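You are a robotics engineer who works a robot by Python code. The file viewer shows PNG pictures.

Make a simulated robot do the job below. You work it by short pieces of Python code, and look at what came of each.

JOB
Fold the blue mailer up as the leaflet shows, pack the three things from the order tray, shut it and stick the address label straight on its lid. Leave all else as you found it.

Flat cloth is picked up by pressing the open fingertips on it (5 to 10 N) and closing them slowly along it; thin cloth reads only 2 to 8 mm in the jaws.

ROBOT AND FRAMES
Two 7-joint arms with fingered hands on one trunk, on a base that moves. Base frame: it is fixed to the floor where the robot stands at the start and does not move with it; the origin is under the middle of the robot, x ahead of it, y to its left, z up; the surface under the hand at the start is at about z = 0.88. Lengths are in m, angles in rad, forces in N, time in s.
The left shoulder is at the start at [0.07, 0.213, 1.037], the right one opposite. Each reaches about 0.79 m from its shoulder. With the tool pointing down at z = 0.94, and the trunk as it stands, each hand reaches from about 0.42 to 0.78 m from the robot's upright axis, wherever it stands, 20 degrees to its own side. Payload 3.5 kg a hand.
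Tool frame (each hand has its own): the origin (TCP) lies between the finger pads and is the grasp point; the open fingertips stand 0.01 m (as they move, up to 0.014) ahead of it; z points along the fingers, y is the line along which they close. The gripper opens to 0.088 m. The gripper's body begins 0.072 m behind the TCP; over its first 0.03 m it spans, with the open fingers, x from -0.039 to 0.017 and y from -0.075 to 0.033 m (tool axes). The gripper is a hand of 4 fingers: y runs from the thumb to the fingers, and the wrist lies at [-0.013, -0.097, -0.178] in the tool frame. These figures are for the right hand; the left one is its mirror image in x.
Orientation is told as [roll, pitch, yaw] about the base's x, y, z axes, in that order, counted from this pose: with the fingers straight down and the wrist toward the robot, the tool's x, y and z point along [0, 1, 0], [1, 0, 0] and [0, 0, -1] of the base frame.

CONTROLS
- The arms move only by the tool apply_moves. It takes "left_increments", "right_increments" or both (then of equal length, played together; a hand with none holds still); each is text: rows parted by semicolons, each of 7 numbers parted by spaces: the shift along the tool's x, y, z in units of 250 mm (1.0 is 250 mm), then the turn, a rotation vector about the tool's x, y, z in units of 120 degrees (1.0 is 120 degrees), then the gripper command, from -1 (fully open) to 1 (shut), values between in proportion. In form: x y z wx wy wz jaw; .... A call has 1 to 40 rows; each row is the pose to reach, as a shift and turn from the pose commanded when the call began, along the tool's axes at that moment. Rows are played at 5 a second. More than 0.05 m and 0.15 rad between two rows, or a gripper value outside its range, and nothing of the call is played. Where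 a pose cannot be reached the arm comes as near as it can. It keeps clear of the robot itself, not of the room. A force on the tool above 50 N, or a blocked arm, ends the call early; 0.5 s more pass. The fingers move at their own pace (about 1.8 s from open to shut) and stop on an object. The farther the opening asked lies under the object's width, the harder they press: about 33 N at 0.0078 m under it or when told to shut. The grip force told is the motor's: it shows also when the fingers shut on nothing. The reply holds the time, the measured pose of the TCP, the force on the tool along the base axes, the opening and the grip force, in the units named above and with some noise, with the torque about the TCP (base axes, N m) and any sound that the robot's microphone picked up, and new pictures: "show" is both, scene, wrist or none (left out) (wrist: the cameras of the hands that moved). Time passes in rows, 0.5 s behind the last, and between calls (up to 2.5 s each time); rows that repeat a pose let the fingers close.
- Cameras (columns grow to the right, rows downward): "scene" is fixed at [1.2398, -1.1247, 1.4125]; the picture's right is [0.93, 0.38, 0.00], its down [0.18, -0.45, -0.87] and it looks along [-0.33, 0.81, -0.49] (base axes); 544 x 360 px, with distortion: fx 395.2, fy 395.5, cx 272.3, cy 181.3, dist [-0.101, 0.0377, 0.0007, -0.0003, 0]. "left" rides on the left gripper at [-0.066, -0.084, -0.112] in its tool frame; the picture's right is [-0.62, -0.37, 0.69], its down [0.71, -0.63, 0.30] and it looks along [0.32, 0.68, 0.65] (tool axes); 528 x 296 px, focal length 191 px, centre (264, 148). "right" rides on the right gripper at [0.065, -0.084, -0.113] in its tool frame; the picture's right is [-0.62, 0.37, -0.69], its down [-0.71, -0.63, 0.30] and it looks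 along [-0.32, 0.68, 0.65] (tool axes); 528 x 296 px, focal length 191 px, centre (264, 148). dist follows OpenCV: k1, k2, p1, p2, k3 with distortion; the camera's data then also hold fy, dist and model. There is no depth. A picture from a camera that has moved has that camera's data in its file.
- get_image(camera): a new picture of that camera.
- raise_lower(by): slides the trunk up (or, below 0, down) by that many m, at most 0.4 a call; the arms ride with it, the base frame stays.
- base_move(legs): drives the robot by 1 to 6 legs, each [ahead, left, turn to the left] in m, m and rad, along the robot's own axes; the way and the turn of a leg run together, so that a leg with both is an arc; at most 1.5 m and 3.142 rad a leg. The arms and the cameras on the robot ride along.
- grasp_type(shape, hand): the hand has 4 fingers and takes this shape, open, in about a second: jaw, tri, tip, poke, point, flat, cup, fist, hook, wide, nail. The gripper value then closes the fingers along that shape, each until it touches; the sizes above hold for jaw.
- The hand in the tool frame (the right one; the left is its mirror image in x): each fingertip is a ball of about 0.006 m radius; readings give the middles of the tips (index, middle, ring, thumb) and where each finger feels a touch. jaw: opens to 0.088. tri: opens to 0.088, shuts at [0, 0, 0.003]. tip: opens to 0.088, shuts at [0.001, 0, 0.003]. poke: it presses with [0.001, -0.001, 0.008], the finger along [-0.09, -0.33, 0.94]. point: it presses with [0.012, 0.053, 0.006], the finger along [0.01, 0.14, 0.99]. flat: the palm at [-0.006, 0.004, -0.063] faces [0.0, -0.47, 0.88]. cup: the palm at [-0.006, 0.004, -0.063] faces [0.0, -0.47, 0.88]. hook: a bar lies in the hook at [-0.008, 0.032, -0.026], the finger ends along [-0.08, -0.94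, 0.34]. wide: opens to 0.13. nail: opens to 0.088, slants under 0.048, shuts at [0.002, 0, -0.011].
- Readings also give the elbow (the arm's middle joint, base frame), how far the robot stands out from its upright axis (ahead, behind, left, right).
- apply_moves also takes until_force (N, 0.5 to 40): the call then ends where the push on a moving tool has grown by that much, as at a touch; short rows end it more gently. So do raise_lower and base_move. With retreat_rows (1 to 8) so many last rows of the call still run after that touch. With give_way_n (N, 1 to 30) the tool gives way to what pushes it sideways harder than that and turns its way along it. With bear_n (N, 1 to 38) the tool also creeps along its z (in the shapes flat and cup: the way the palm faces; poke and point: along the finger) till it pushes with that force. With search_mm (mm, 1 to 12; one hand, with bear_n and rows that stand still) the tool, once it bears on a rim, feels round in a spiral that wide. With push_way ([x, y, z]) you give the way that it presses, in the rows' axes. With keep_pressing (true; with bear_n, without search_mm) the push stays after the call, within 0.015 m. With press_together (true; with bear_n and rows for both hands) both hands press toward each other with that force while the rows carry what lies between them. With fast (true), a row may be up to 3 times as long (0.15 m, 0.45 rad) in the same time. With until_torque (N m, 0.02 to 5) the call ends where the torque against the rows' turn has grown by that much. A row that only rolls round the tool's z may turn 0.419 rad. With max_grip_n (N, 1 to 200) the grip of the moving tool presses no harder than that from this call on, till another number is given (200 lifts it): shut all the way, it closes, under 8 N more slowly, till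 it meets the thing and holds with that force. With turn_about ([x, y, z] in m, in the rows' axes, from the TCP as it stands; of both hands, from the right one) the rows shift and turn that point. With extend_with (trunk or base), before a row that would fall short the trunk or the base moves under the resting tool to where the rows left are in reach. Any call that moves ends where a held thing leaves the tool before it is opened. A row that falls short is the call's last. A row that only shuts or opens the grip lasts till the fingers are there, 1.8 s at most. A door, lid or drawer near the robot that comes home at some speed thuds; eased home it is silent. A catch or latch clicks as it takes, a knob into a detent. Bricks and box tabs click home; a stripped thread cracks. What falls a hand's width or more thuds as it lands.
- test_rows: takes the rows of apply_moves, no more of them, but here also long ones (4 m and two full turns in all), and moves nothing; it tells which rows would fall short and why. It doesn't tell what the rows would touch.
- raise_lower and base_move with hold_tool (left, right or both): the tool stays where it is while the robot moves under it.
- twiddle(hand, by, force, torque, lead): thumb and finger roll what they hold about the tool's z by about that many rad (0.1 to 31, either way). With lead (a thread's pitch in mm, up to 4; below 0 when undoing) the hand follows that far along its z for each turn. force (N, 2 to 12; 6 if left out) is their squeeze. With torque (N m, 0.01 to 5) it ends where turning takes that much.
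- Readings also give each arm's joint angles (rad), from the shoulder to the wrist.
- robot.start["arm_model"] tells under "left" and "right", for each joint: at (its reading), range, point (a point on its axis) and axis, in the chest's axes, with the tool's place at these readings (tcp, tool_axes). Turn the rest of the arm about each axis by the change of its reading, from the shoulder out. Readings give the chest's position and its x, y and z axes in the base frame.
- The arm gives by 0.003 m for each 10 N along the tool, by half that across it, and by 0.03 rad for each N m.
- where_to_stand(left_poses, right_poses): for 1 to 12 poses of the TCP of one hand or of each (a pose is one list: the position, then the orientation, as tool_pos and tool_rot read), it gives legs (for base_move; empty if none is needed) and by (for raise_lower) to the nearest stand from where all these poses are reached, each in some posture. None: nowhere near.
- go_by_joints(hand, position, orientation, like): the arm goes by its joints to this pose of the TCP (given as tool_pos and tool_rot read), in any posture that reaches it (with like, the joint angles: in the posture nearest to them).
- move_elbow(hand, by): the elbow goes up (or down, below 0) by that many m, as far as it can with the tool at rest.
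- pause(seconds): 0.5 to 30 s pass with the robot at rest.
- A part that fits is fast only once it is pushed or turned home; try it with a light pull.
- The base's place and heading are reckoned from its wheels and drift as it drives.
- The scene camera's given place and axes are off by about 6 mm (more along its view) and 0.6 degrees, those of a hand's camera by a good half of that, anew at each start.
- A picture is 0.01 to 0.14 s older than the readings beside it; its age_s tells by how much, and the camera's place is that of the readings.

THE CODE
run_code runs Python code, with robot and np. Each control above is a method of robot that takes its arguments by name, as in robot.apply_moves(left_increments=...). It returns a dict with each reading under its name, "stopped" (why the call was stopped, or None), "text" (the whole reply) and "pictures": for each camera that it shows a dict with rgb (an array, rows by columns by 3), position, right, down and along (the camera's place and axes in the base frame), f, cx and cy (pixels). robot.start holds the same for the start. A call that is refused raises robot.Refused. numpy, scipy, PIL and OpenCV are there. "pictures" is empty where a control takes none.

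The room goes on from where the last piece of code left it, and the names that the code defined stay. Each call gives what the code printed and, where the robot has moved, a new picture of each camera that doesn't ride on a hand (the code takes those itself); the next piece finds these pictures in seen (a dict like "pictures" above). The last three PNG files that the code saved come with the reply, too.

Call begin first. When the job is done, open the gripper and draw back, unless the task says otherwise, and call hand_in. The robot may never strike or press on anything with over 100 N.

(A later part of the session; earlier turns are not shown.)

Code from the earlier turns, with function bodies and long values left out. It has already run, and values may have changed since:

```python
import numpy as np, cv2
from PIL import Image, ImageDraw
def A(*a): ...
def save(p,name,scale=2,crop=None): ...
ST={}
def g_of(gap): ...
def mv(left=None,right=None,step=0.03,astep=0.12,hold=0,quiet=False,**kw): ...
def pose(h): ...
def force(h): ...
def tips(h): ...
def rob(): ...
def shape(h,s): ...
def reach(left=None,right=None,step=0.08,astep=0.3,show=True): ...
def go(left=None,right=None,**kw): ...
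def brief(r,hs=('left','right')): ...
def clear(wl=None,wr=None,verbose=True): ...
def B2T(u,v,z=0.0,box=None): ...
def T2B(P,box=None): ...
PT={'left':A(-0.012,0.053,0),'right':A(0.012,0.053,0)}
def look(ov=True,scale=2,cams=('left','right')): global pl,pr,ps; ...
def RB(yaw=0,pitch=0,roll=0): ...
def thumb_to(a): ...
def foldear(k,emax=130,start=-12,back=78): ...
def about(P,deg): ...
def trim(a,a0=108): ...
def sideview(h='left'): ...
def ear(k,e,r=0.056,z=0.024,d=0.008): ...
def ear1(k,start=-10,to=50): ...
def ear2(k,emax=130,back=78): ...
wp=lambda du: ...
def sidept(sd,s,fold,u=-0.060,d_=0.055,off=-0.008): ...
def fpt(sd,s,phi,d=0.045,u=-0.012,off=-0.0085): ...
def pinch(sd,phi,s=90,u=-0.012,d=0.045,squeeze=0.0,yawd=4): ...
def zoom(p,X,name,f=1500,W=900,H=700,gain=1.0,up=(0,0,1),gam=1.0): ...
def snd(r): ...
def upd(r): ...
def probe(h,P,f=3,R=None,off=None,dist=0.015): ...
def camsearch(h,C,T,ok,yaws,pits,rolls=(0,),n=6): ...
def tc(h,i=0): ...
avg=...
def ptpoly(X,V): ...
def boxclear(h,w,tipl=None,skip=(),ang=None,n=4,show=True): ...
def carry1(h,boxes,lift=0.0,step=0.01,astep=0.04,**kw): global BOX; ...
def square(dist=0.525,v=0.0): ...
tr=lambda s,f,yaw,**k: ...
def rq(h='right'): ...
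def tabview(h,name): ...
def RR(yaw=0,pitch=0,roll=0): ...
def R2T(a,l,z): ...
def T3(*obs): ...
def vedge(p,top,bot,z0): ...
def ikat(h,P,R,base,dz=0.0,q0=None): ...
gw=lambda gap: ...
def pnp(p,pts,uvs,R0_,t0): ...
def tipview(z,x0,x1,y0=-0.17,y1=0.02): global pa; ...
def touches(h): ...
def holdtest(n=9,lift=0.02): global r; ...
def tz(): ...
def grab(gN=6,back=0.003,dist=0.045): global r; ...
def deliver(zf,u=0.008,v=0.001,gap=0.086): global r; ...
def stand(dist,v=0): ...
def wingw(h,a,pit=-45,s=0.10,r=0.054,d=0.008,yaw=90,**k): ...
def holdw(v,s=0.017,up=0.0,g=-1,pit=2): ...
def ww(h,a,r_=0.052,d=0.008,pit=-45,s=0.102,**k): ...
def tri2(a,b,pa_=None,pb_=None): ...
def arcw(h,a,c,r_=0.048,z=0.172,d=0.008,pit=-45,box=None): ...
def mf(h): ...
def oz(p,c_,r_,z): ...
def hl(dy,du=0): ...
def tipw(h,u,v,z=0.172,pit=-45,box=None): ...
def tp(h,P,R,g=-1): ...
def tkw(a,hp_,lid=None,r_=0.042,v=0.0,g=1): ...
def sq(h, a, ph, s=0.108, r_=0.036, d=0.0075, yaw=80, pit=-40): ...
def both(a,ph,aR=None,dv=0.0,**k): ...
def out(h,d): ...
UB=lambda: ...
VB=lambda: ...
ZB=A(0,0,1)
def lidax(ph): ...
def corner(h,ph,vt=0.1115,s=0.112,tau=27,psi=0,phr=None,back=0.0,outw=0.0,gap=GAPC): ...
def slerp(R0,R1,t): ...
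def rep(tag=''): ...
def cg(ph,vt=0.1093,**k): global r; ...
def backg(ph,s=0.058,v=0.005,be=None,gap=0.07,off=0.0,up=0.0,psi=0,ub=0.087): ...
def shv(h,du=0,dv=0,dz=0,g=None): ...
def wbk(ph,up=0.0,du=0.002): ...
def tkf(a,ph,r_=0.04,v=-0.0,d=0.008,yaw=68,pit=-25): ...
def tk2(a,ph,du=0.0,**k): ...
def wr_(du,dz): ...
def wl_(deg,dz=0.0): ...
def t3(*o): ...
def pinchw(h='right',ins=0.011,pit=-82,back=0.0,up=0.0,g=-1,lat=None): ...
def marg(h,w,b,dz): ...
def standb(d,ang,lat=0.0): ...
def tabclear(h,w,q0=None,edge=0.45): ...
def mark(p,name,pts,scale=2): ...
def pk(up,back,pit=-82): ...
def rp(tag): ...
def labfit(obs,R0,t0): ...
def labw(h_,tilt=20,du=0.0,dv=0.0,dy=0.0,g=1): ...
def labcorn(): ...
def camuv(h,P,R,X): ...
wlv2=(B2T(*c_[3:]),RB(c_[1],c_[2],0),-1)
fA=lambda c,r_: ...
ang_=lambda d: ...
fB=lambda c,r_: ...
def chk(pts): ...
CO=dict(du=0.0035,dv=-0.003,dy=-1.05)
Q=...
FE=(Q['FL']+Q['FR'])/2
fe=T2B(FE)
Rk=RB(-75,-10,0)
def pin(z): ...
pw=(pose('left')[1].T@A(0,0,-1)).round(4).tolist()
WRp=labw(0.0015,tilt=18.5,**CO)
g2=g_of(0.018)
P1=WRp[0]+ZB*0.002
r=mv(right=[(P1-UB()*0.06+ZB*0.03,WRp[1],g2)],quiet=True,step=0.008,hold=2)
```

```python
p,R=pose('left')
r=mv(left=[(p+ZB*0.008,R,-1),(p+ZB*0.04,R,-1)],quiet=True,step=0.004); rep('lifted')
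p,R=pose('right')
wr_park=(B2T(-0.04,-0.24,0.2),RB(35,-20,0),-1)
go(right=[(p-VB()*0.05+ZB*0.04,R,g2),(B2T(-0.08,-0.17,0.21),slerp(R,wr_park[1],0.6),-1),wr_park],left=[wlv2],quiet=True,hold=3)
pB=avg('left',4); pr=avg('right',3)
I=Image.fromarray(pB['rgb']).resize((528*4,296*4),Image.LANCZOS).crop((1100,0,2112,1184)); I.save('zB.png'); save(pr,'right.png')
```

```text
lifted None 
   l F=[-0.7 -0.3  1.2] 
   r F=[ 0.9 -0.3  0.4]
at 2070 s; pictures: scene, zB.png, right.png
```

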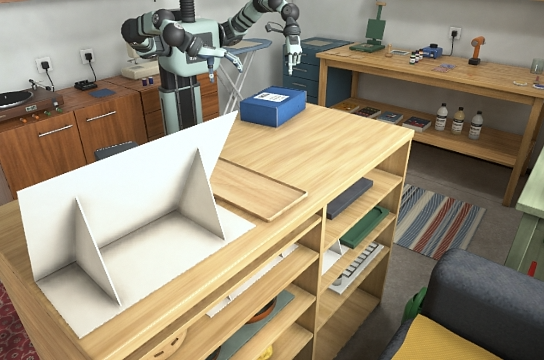

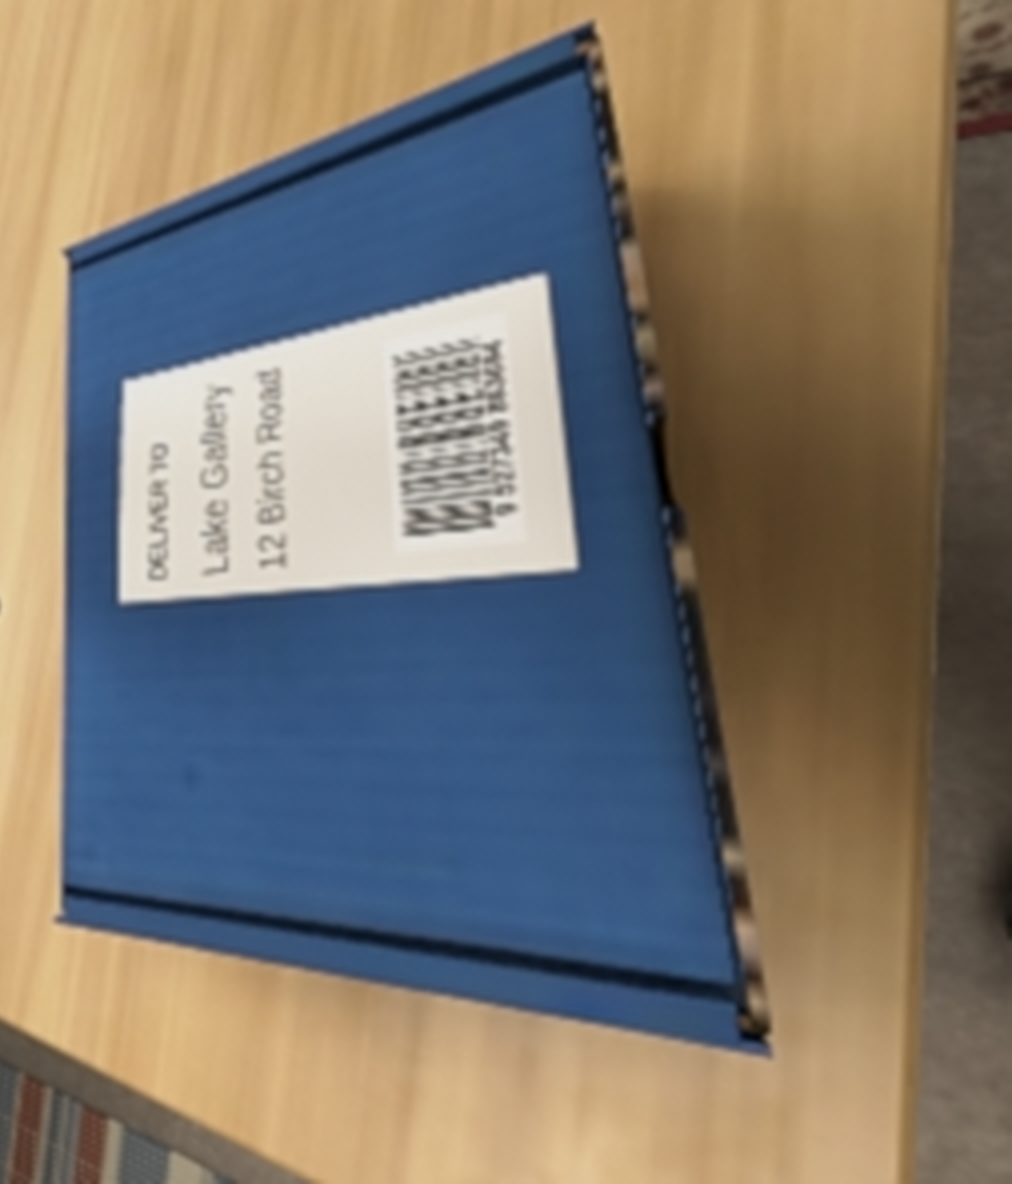

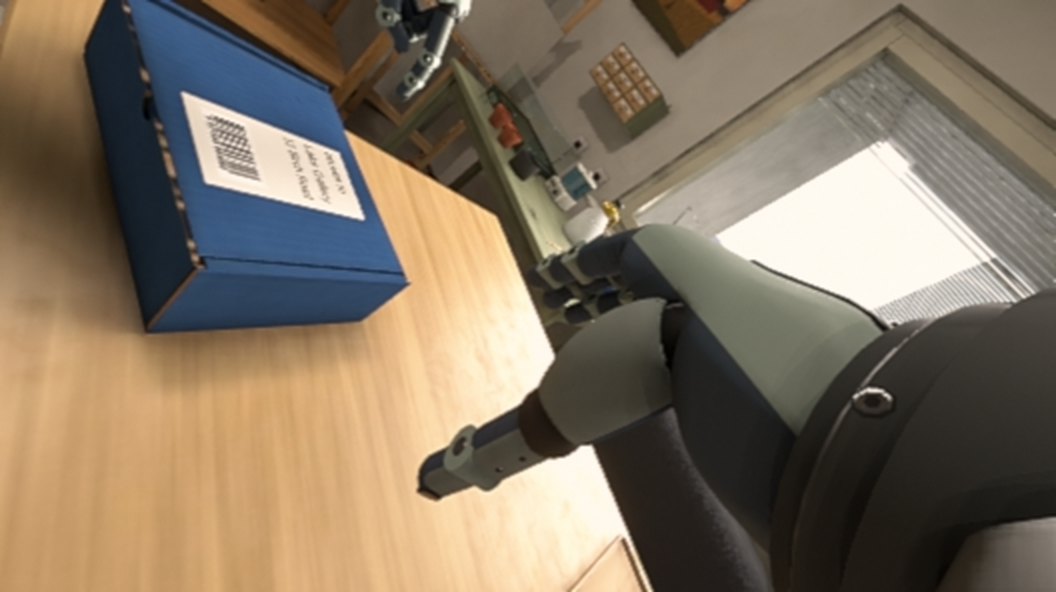

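```python
Q=chk({'BR':((63,251),0.0755),'BL':((55,919),0.0755),'FLb':((772,1057),0.0755),'FR':((123,381),0.0745),'FL':((119,604),0.0745),'NL':((580,569),0.0725),'NR':((548,273),0.0725),'FRb':((594,21),0.0755)})
cb=(Q['BR']+Q['BL']+Q['FLb']+Q['FRb'])/4; cl=(Q['FR']+Q['FL']+Q['NL']+Q['NR'])/4
yb=ang_(Q['BR']+Q['BL']-Q['FLb']-Q['FRb']); yl=ang_(Q['FR']+Q['FL']-Q['NL']-Q['NR'])
print('yaw box %.2f label %.2f'%(yb,yl),'offset',((cl-cb)@UB()).round(4),((cl-cb)@VB()).round(4))
lc=T2B(cl); print(lc)
PT['left']=np.array(ST['left_fingertips'][0])
Rk=RB(-70,-5,0)
def pp(u,v,z): return tp('left',B2T(lc[0]+u,lc[1]+v,z),Rk)
print(reach(left=[pp(0,0,0.12)]+[pp(u,v,0.079) for u,v in ((0,0),(0.045,0.026),(0.045,-0.026),(-0.045,-0.026),(-0.045,0.026))]))
go(left=[pp(0,0,0.12),pp(0,0,0.09)],quiet=True,step=0.015)
def press(u,v,f=8):
    global r
    mv(left=[pp(u,v,0.09)],quiet=True,step=0.015,hold=1)
    mv(left=[pp(u,v,0.0825)],quiet=True,step=0.003,until_force=4)
    pw=(pose('left')[1].T@A(0,0,-1)).round(4).tolist()
    r=robot.apply_moves(left_increments=';'.join(['0 0 0 0 0 0 -1']*11),bear_n=f,push_way=pw); upd(r)
    t=touches('left'); print((u,v),r['stopped'],force('left').round(1),T2B(A(*t[0])).round(4) if t and t[0] else None)
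    p,R=pose('left'); mv(left=[(p+ZB*0.013,R,-1)],quiet=True,step=0.005)
press(0,0)
```

```text
box yaw 7.53 7.26 size 0.2348 0.1547 | label yaw 6.13 6.61 size 0.0774 0.1151 | far edge from back 0.0226, lateral -0.0192
yaw box 7.65 label 6.33 offset -0.0032 -0.0178
[ 0.0006 -0.0198  0.0735]
True
(0, 0) None [-2.   2.   7.1] [ 0.0031 -0.0216  0.0725]
at 2080 s; pictures: scene
```

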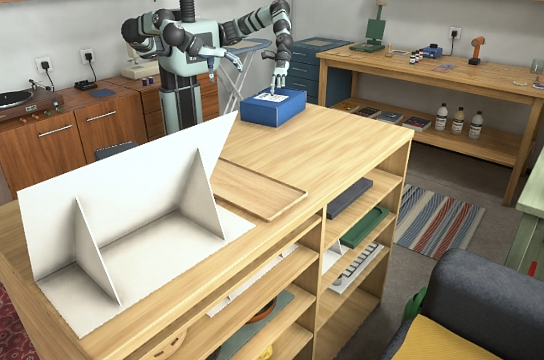

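```python
for u,v in ((0.045,0.0),(0.045,0.027),(0.0,0.027),(-0.045,0.028),(-0.045,0.0),(-0.045,-0.026),(0.0,-0.027),(0.045,-0.028)):
    press(u,v)
p,R=pose('left')
go(left=[(p+ZB*0.04,R,-1),wlv2],quiet=True,hold=3)
pB=avg('left',4)
I=Image.fromarray(pB['rgb']).resize((528*4,296*4),Image.LANCZOS).crop((1100,0,2112,1184)); I.save('zB.png')
```

```text
(0.045, 0.0) None [-0.7  1.8  7.8] [ 0.0465 -0.0228  0.0747]
(0.045, 0.027) None [-0.4  0.1  9.3] [0.047  0.004  0.0739]
(0.0, 0.027) None [-1.9  1.2  7.3] [0.0038 0.004  0.073 ]
(-0.045, 0.028) None [-0.   1.5  7.3] [-0.0453  0.0047  0.0709]
(-0.045, 0.0) None [-1.5  3.4  8.4] [-0.0421 -0.0235  0.0715]
(-0.045, -0.026) None [-0.2  1.5  8.3] [-0.0429 -0.0505  0.0706]
(0.0, -0.027) None [-1.1  1.8  8.5] [ 0.0024 -0.0513  0.0731]
(0.045, -0.028) None [-0.8  1.8  7.9] [ 0.0475 -0.0522  0.0744]
at 2134 s; pictures: scene, zB.png
```

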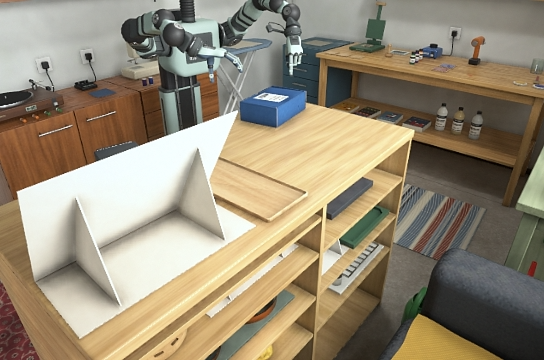

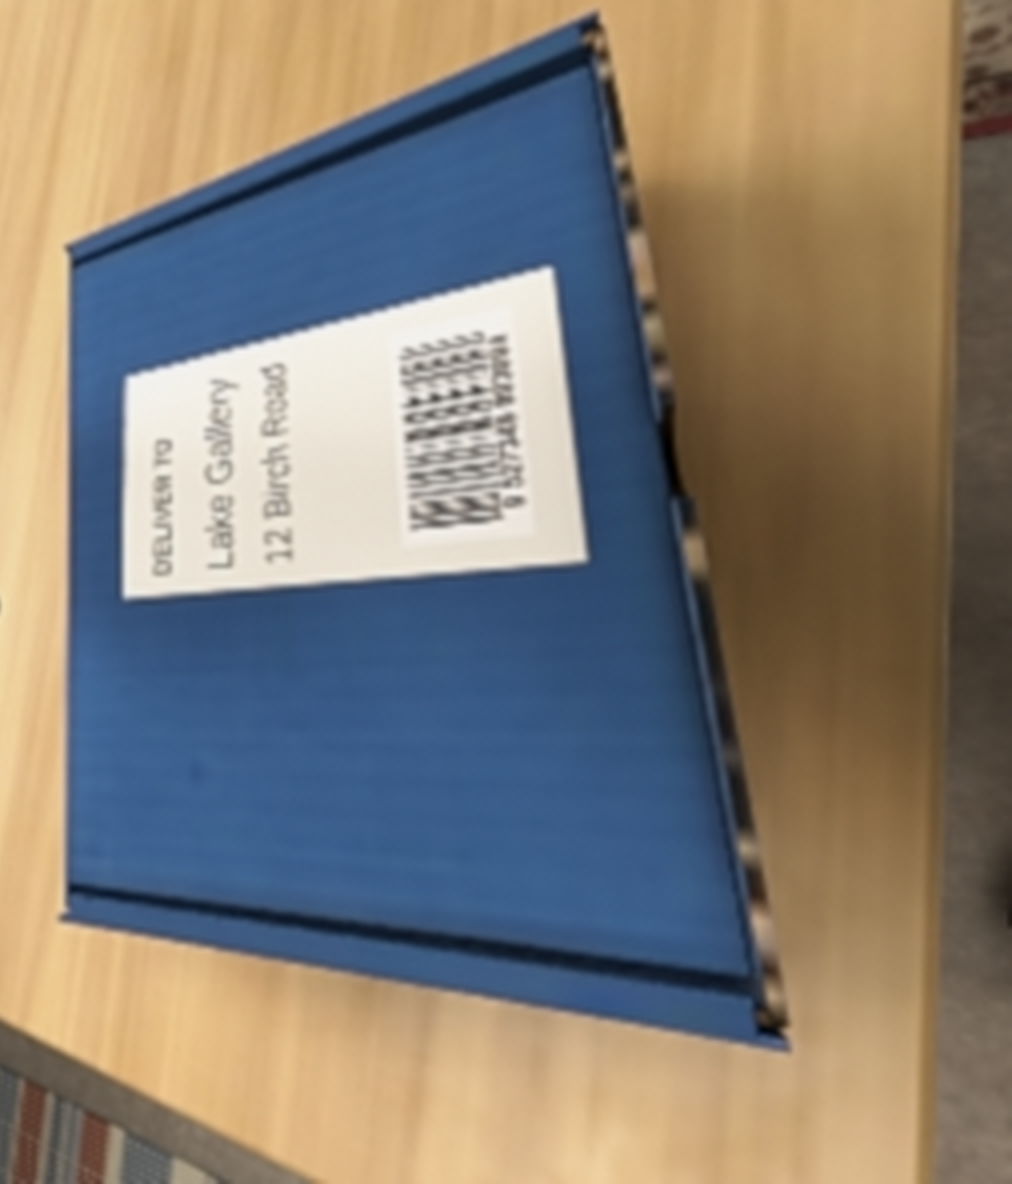

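```python
pB0=pB
Rh=RB(12,0,0); wh=(B2T(0.003,-0.08,0.095),Rh,-1)
clear(pp(-0.045,0.015,0.08),wh)
r=go(right=[(B2T(0.0,-0.12,0.16),RB(20,-5,0),-1),wh],left=[pp(-0.045,0.02,0.12)],quiet=True)
r=mv(right=[(B2T(0.003,-0.08,0.086),Rh,-1)],quiet=True,step=0.003,until_force=4)
r=robot.apply_moves(right_increments=';'.join(['0 0 0 0 0 0 -1']*10),bear_n=8,keep_pressing=True); upd(r); rep('hold')
mv(left=[pp(-0.045,0.02,0.088)],quiet=True,step=0.01)
mv(left=[pp(-0.045,0.02,0.0805)],quiet=True,step=0.003,until_force=3)
Rl_=pose('left')[1]; pw=(Rl_.T@A(0,0,-1)).round(4).tolist()
r=robot.apply_moves(left_increments=';'.join(['0 0 0 0 0 0 -1']*8),bear_n=4,push_way=pw); upd(r); rep('left down')
d=Rl_.T@(-VB())
rows=';'.join('%.5f %.5f %.5f 0 0 0 -1'%tuple(d*s/0.25) for s in np.linspace(0.001,0.009,9))
r=robot.apply_moves(left_increments=rows,bear_n=4,push_way=pw); upd(r); rep('rubbed')
p,R=pose('left'); mv(left=[(p+ZB*0.015,R,-1),(p+ZB*0.05,R,-1)],quiet=True,step=0.005)
p,R=pose('right'); mv(right=[(p+ZB*0.015,R,-1),(p+ZB*0.06,R,-1)],quiet=True,step=0.005)
go(right=[wr_park],left=[wlv2],quiet=True,hold=3)
pB=avg('left',4)
I=Image.fromarray(pB['rgb']).resize((528*4,296*4),Image.LANCZOS).crop((1100,0,2112,1184)); I.save('zB.png')
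```

```text
left ik err 0.0000 q [ 2.24  0.44  0.79  1.71  0.32 -0.2  -1.  ] lowest 0.105 th1
right ik err 0.0000 q [ 1.92  0.26  1.3   1.06  0.94 -0.19 -1.2 ] lowest 0.128 th1
hand-hand [(np.float64(0.054), 'palm1', 'cam'), (np.float64(0.061), 'f0a', 'cam'), (np.float64(0.07), 'f0b', 'th2')]
hold None 
   l F=[-0.5 -0.4  0.1] 
   r F=[-2.2 -0.4  8.5] 1:[ 0.0554 -0.0781  0.0748]
left down None 
   l F=[0.3 1.5 3.9] 0:[-0.0443 -0.0036  0.0716]
   r F=[-3.2 -0.5  7.1] 1:[ 0.0556 -0.0781  0.0745]
rubbed None 
   l F=[-0.6  0.8  1.3] 0:[-0.0455 -0.0137  0.0723]
   r F=[-2.5 -1.   8.6] 1:[ 0.0556 -0.0785  0.0747]
at 2158 s; pictures: scene, zB.png
```

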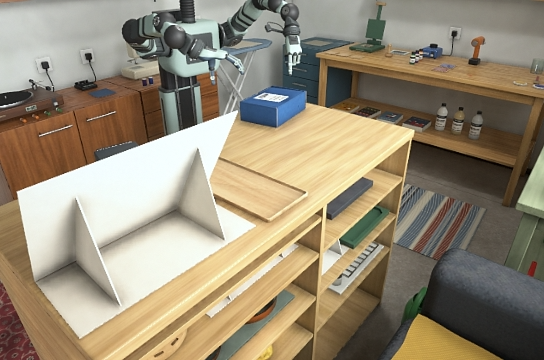

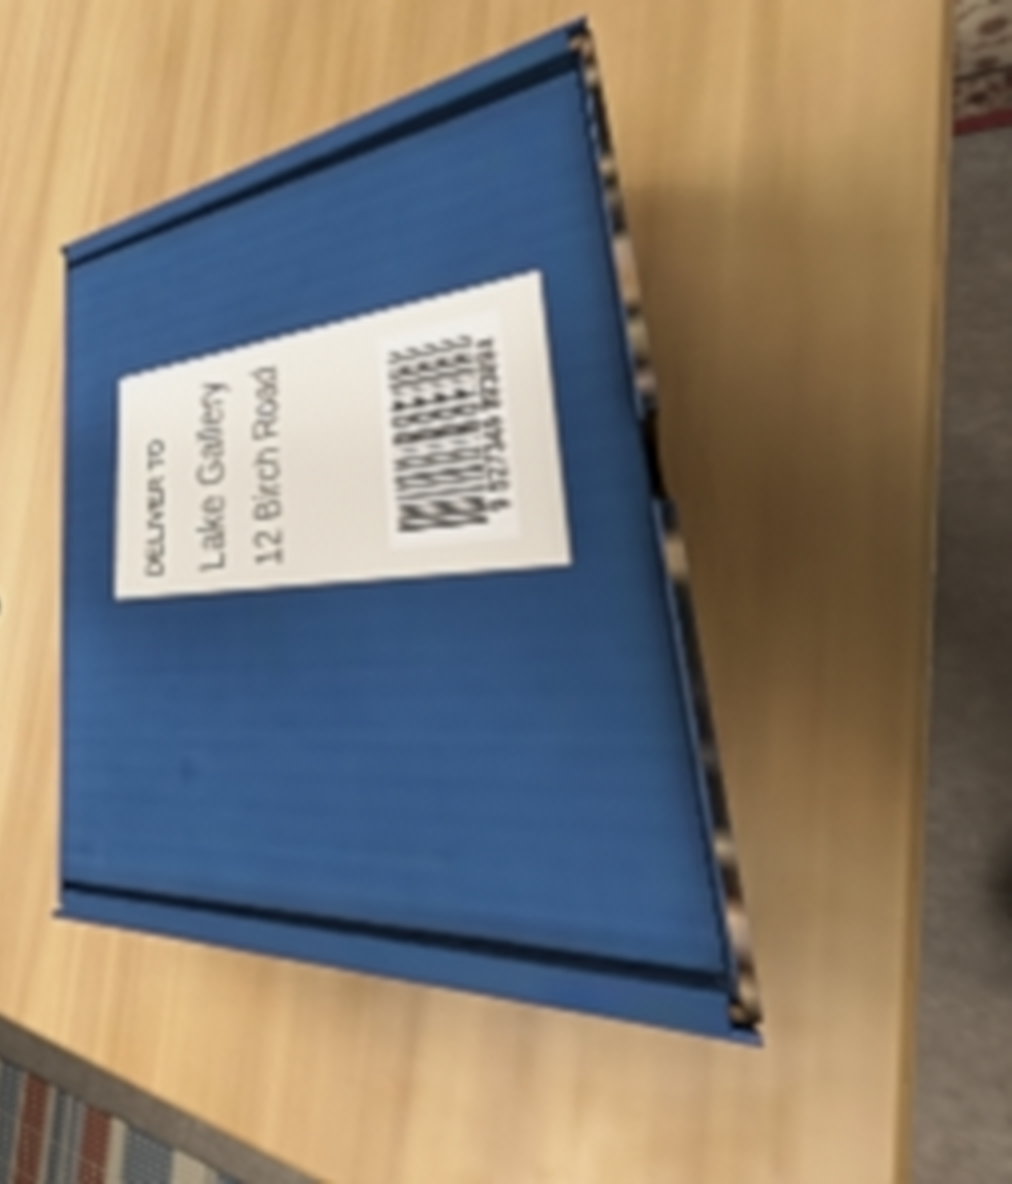

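```python
Q=chk({'BR':((61,248),0.0755),'BL':((53,914),0.0755),'FLb':((764,1047),0.0755),'FR':((118,380),0.0745),'FL':((115,600),0.0745),'NL':((572,564),0.0725),'NR':((541,270),0.0725),'FRb':((585,17),0.0755)})
cb=(Q['BR']+Q['BL']+Q['FLb']+Q['FRb'])/4; cl=(Q['FR']+Q['FL']+Q['NL']+Q['NR'])/4
print('yaw box %.2f label %.2f'%(ang_(Q['BR']+Q['BL']-Q['FLb']-Q['FRb']),ang_(Q['FR']+Q['FL']-Q['NL']-Q['NR'])),'offset',((cl-cb)@UB()).round(4),((cl-cb)@VB()).round(4))
go(left=[(B2T(-0.02,0.16,0.22),RB(-45,-5,0),-1),(B2T(-0.08,0.27,0.2),RB(-50,-22,0),-1)],right=[(B2T(-0.1,-0.26,0.2),RB(22,-22,0),-1)],quiet=True)
shape('left','jaw')
r=robot.pause(seconds=10); upd(r)
pl=avg('left',3); pr=avg('right',3); ps=avg('scene',3)
zl=zoom(pl,B2T(0,0,0.05),'z1.png',f=800,gain=1.5); zr=zoom(pr,B2T(0,0,0.05),'z2.png',f=800,gain=1.3)
a=robot.start['pictures']['scene']['rgb']; b=ps['rgb']
Image.fromarray(np.vstack([a,b]).astype('uint8')).resize((1088,1440),Image.LANCZOS).save('cmp.png')
```

```text
box yaw 7.47 7.38 size 0.2334 0.1537 | label yaw 6.37 6.49 size 0.0762 0.1144 | far edge from back 0.0217, lateral -0.0189
yaw box 7.69 label 6.30 offset -0.0028 -0.0174
at 2174 s; pictures: scene, z1.png, z2.png, cmp.png
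```

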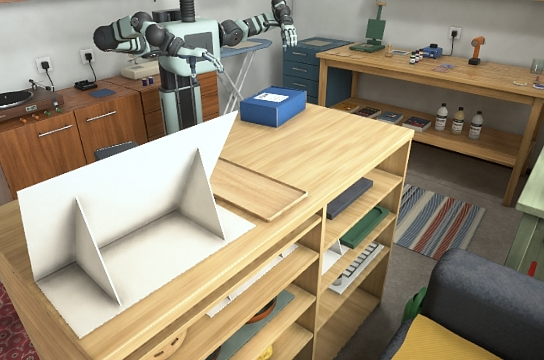

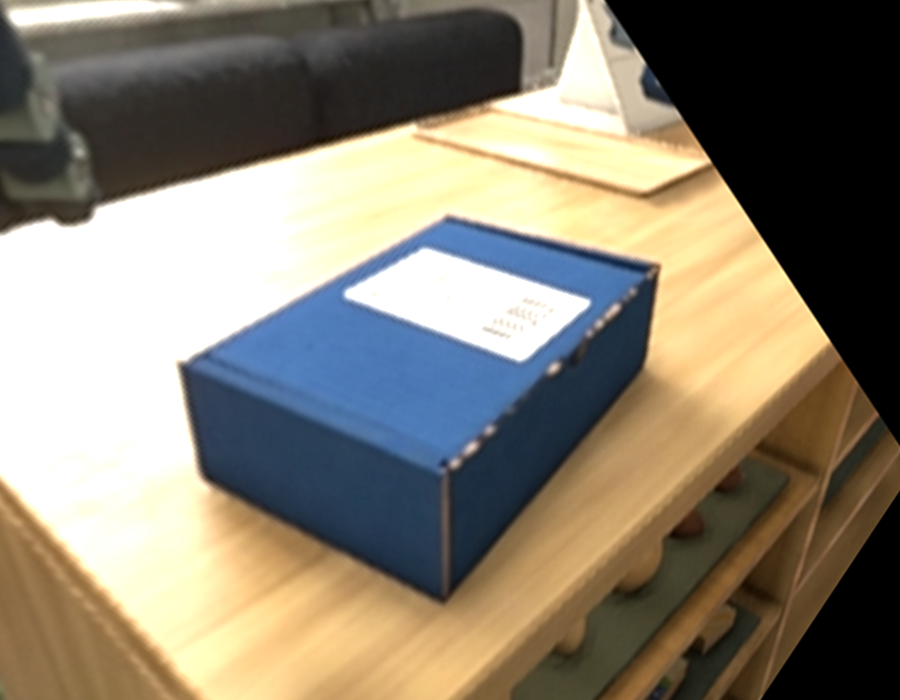

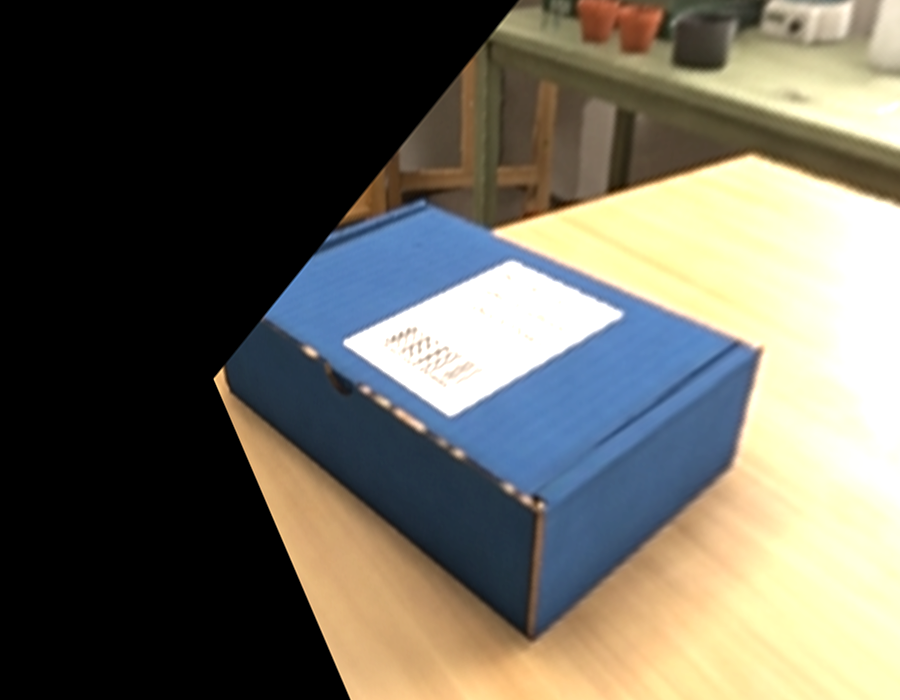

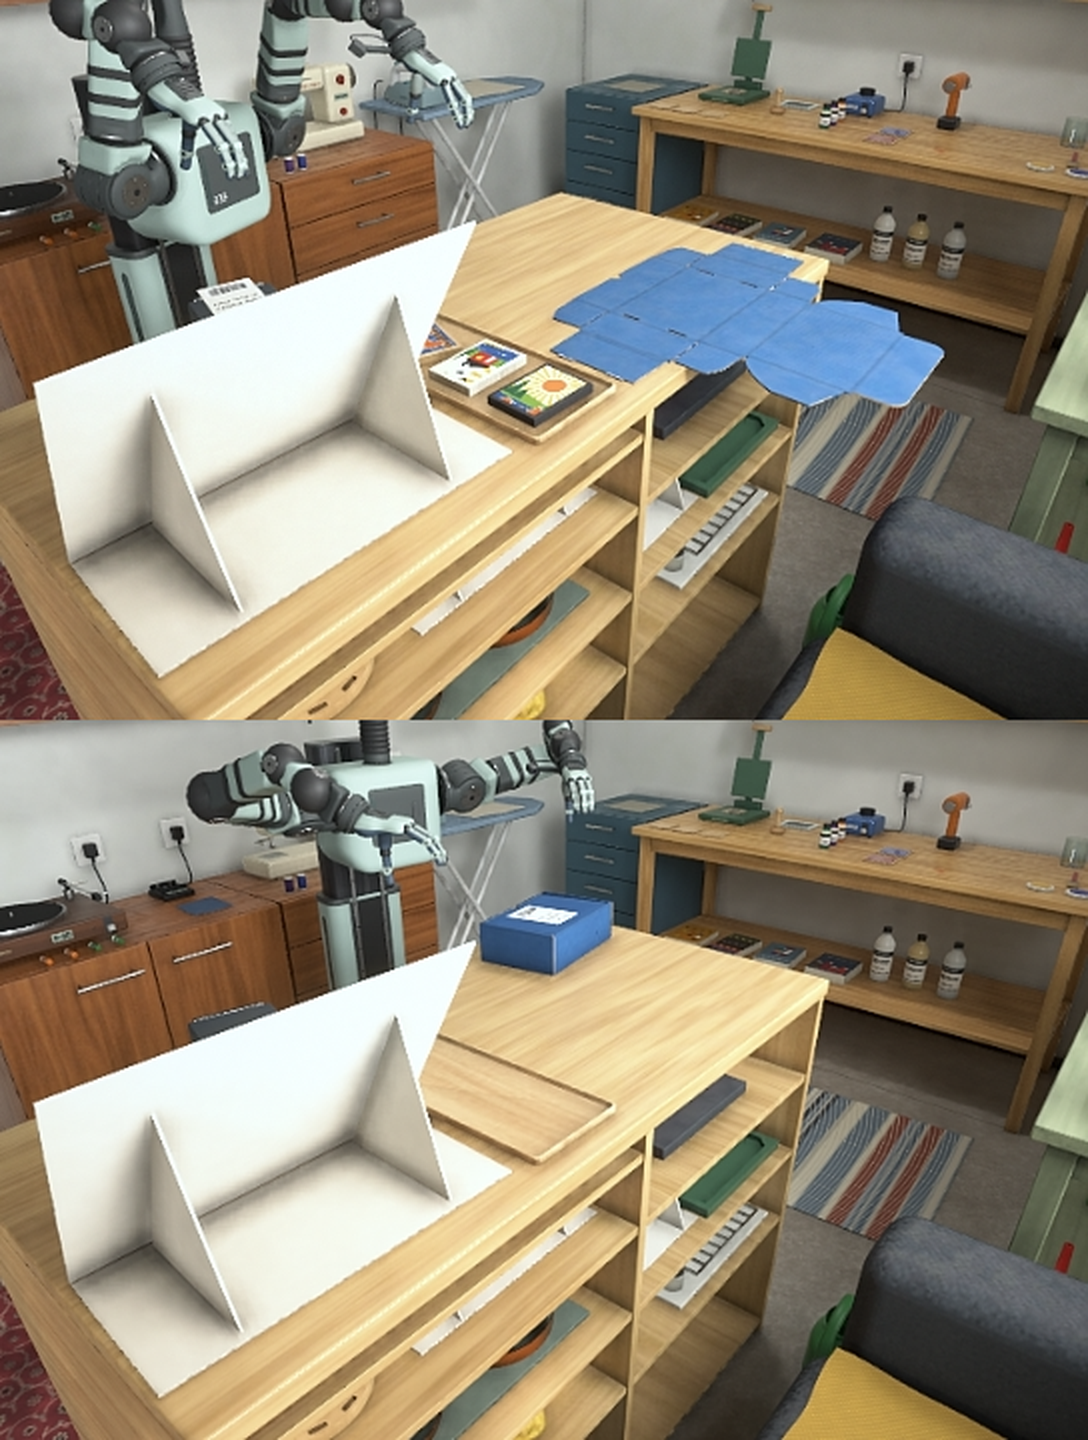

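```python
r=robot.base_move(legs=[[-0.15,0,0]]); upd(r); brief(r)
r=robot.pause(seconds=5); upd(r)
ps=avg('scene',3); zoom(ps,B2T(0,0,0.05),'z3.png',f=3500)
```

```text
t=2178.3 stop=None
  left p=[0.3238 0.7    1.0829] rpy=[ -0.3 -22.  -41.1] F=[0.3 0.1 0.5] gap=0.0816 g=0.1
  right p=[0.3798 0.1722 1.084 ] rpy=[  0.1 -21.8  30.4] F=[ 0.4 -0.3 -0.3] gap=0.0810 g=0.0
at 2184 s; pictures: scene, z3.png
```

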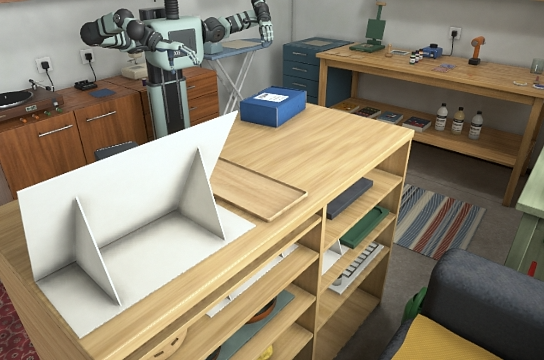

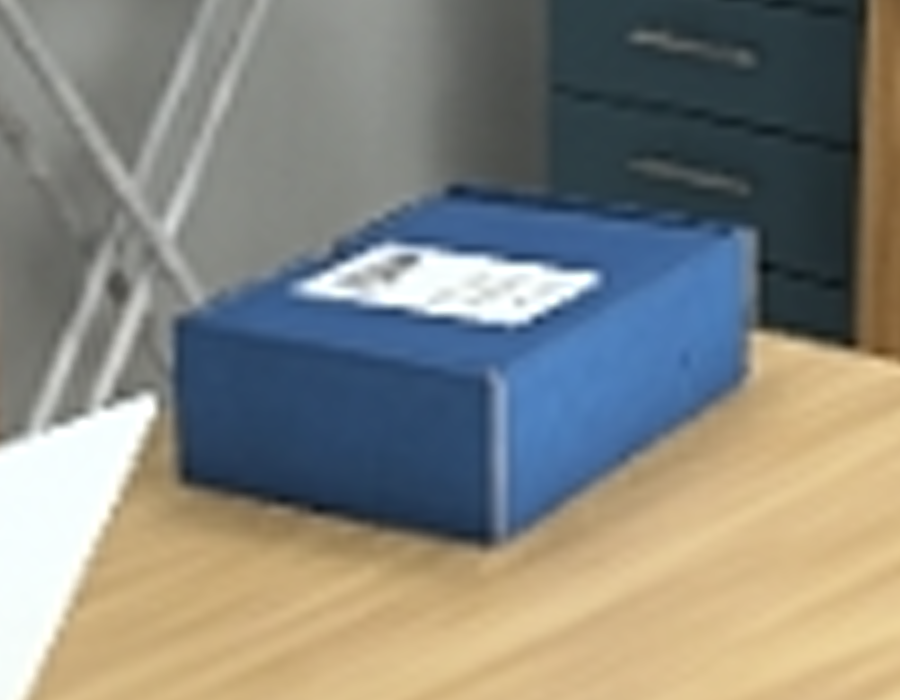

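Request:
hand_in()

```text
Handed in.
```

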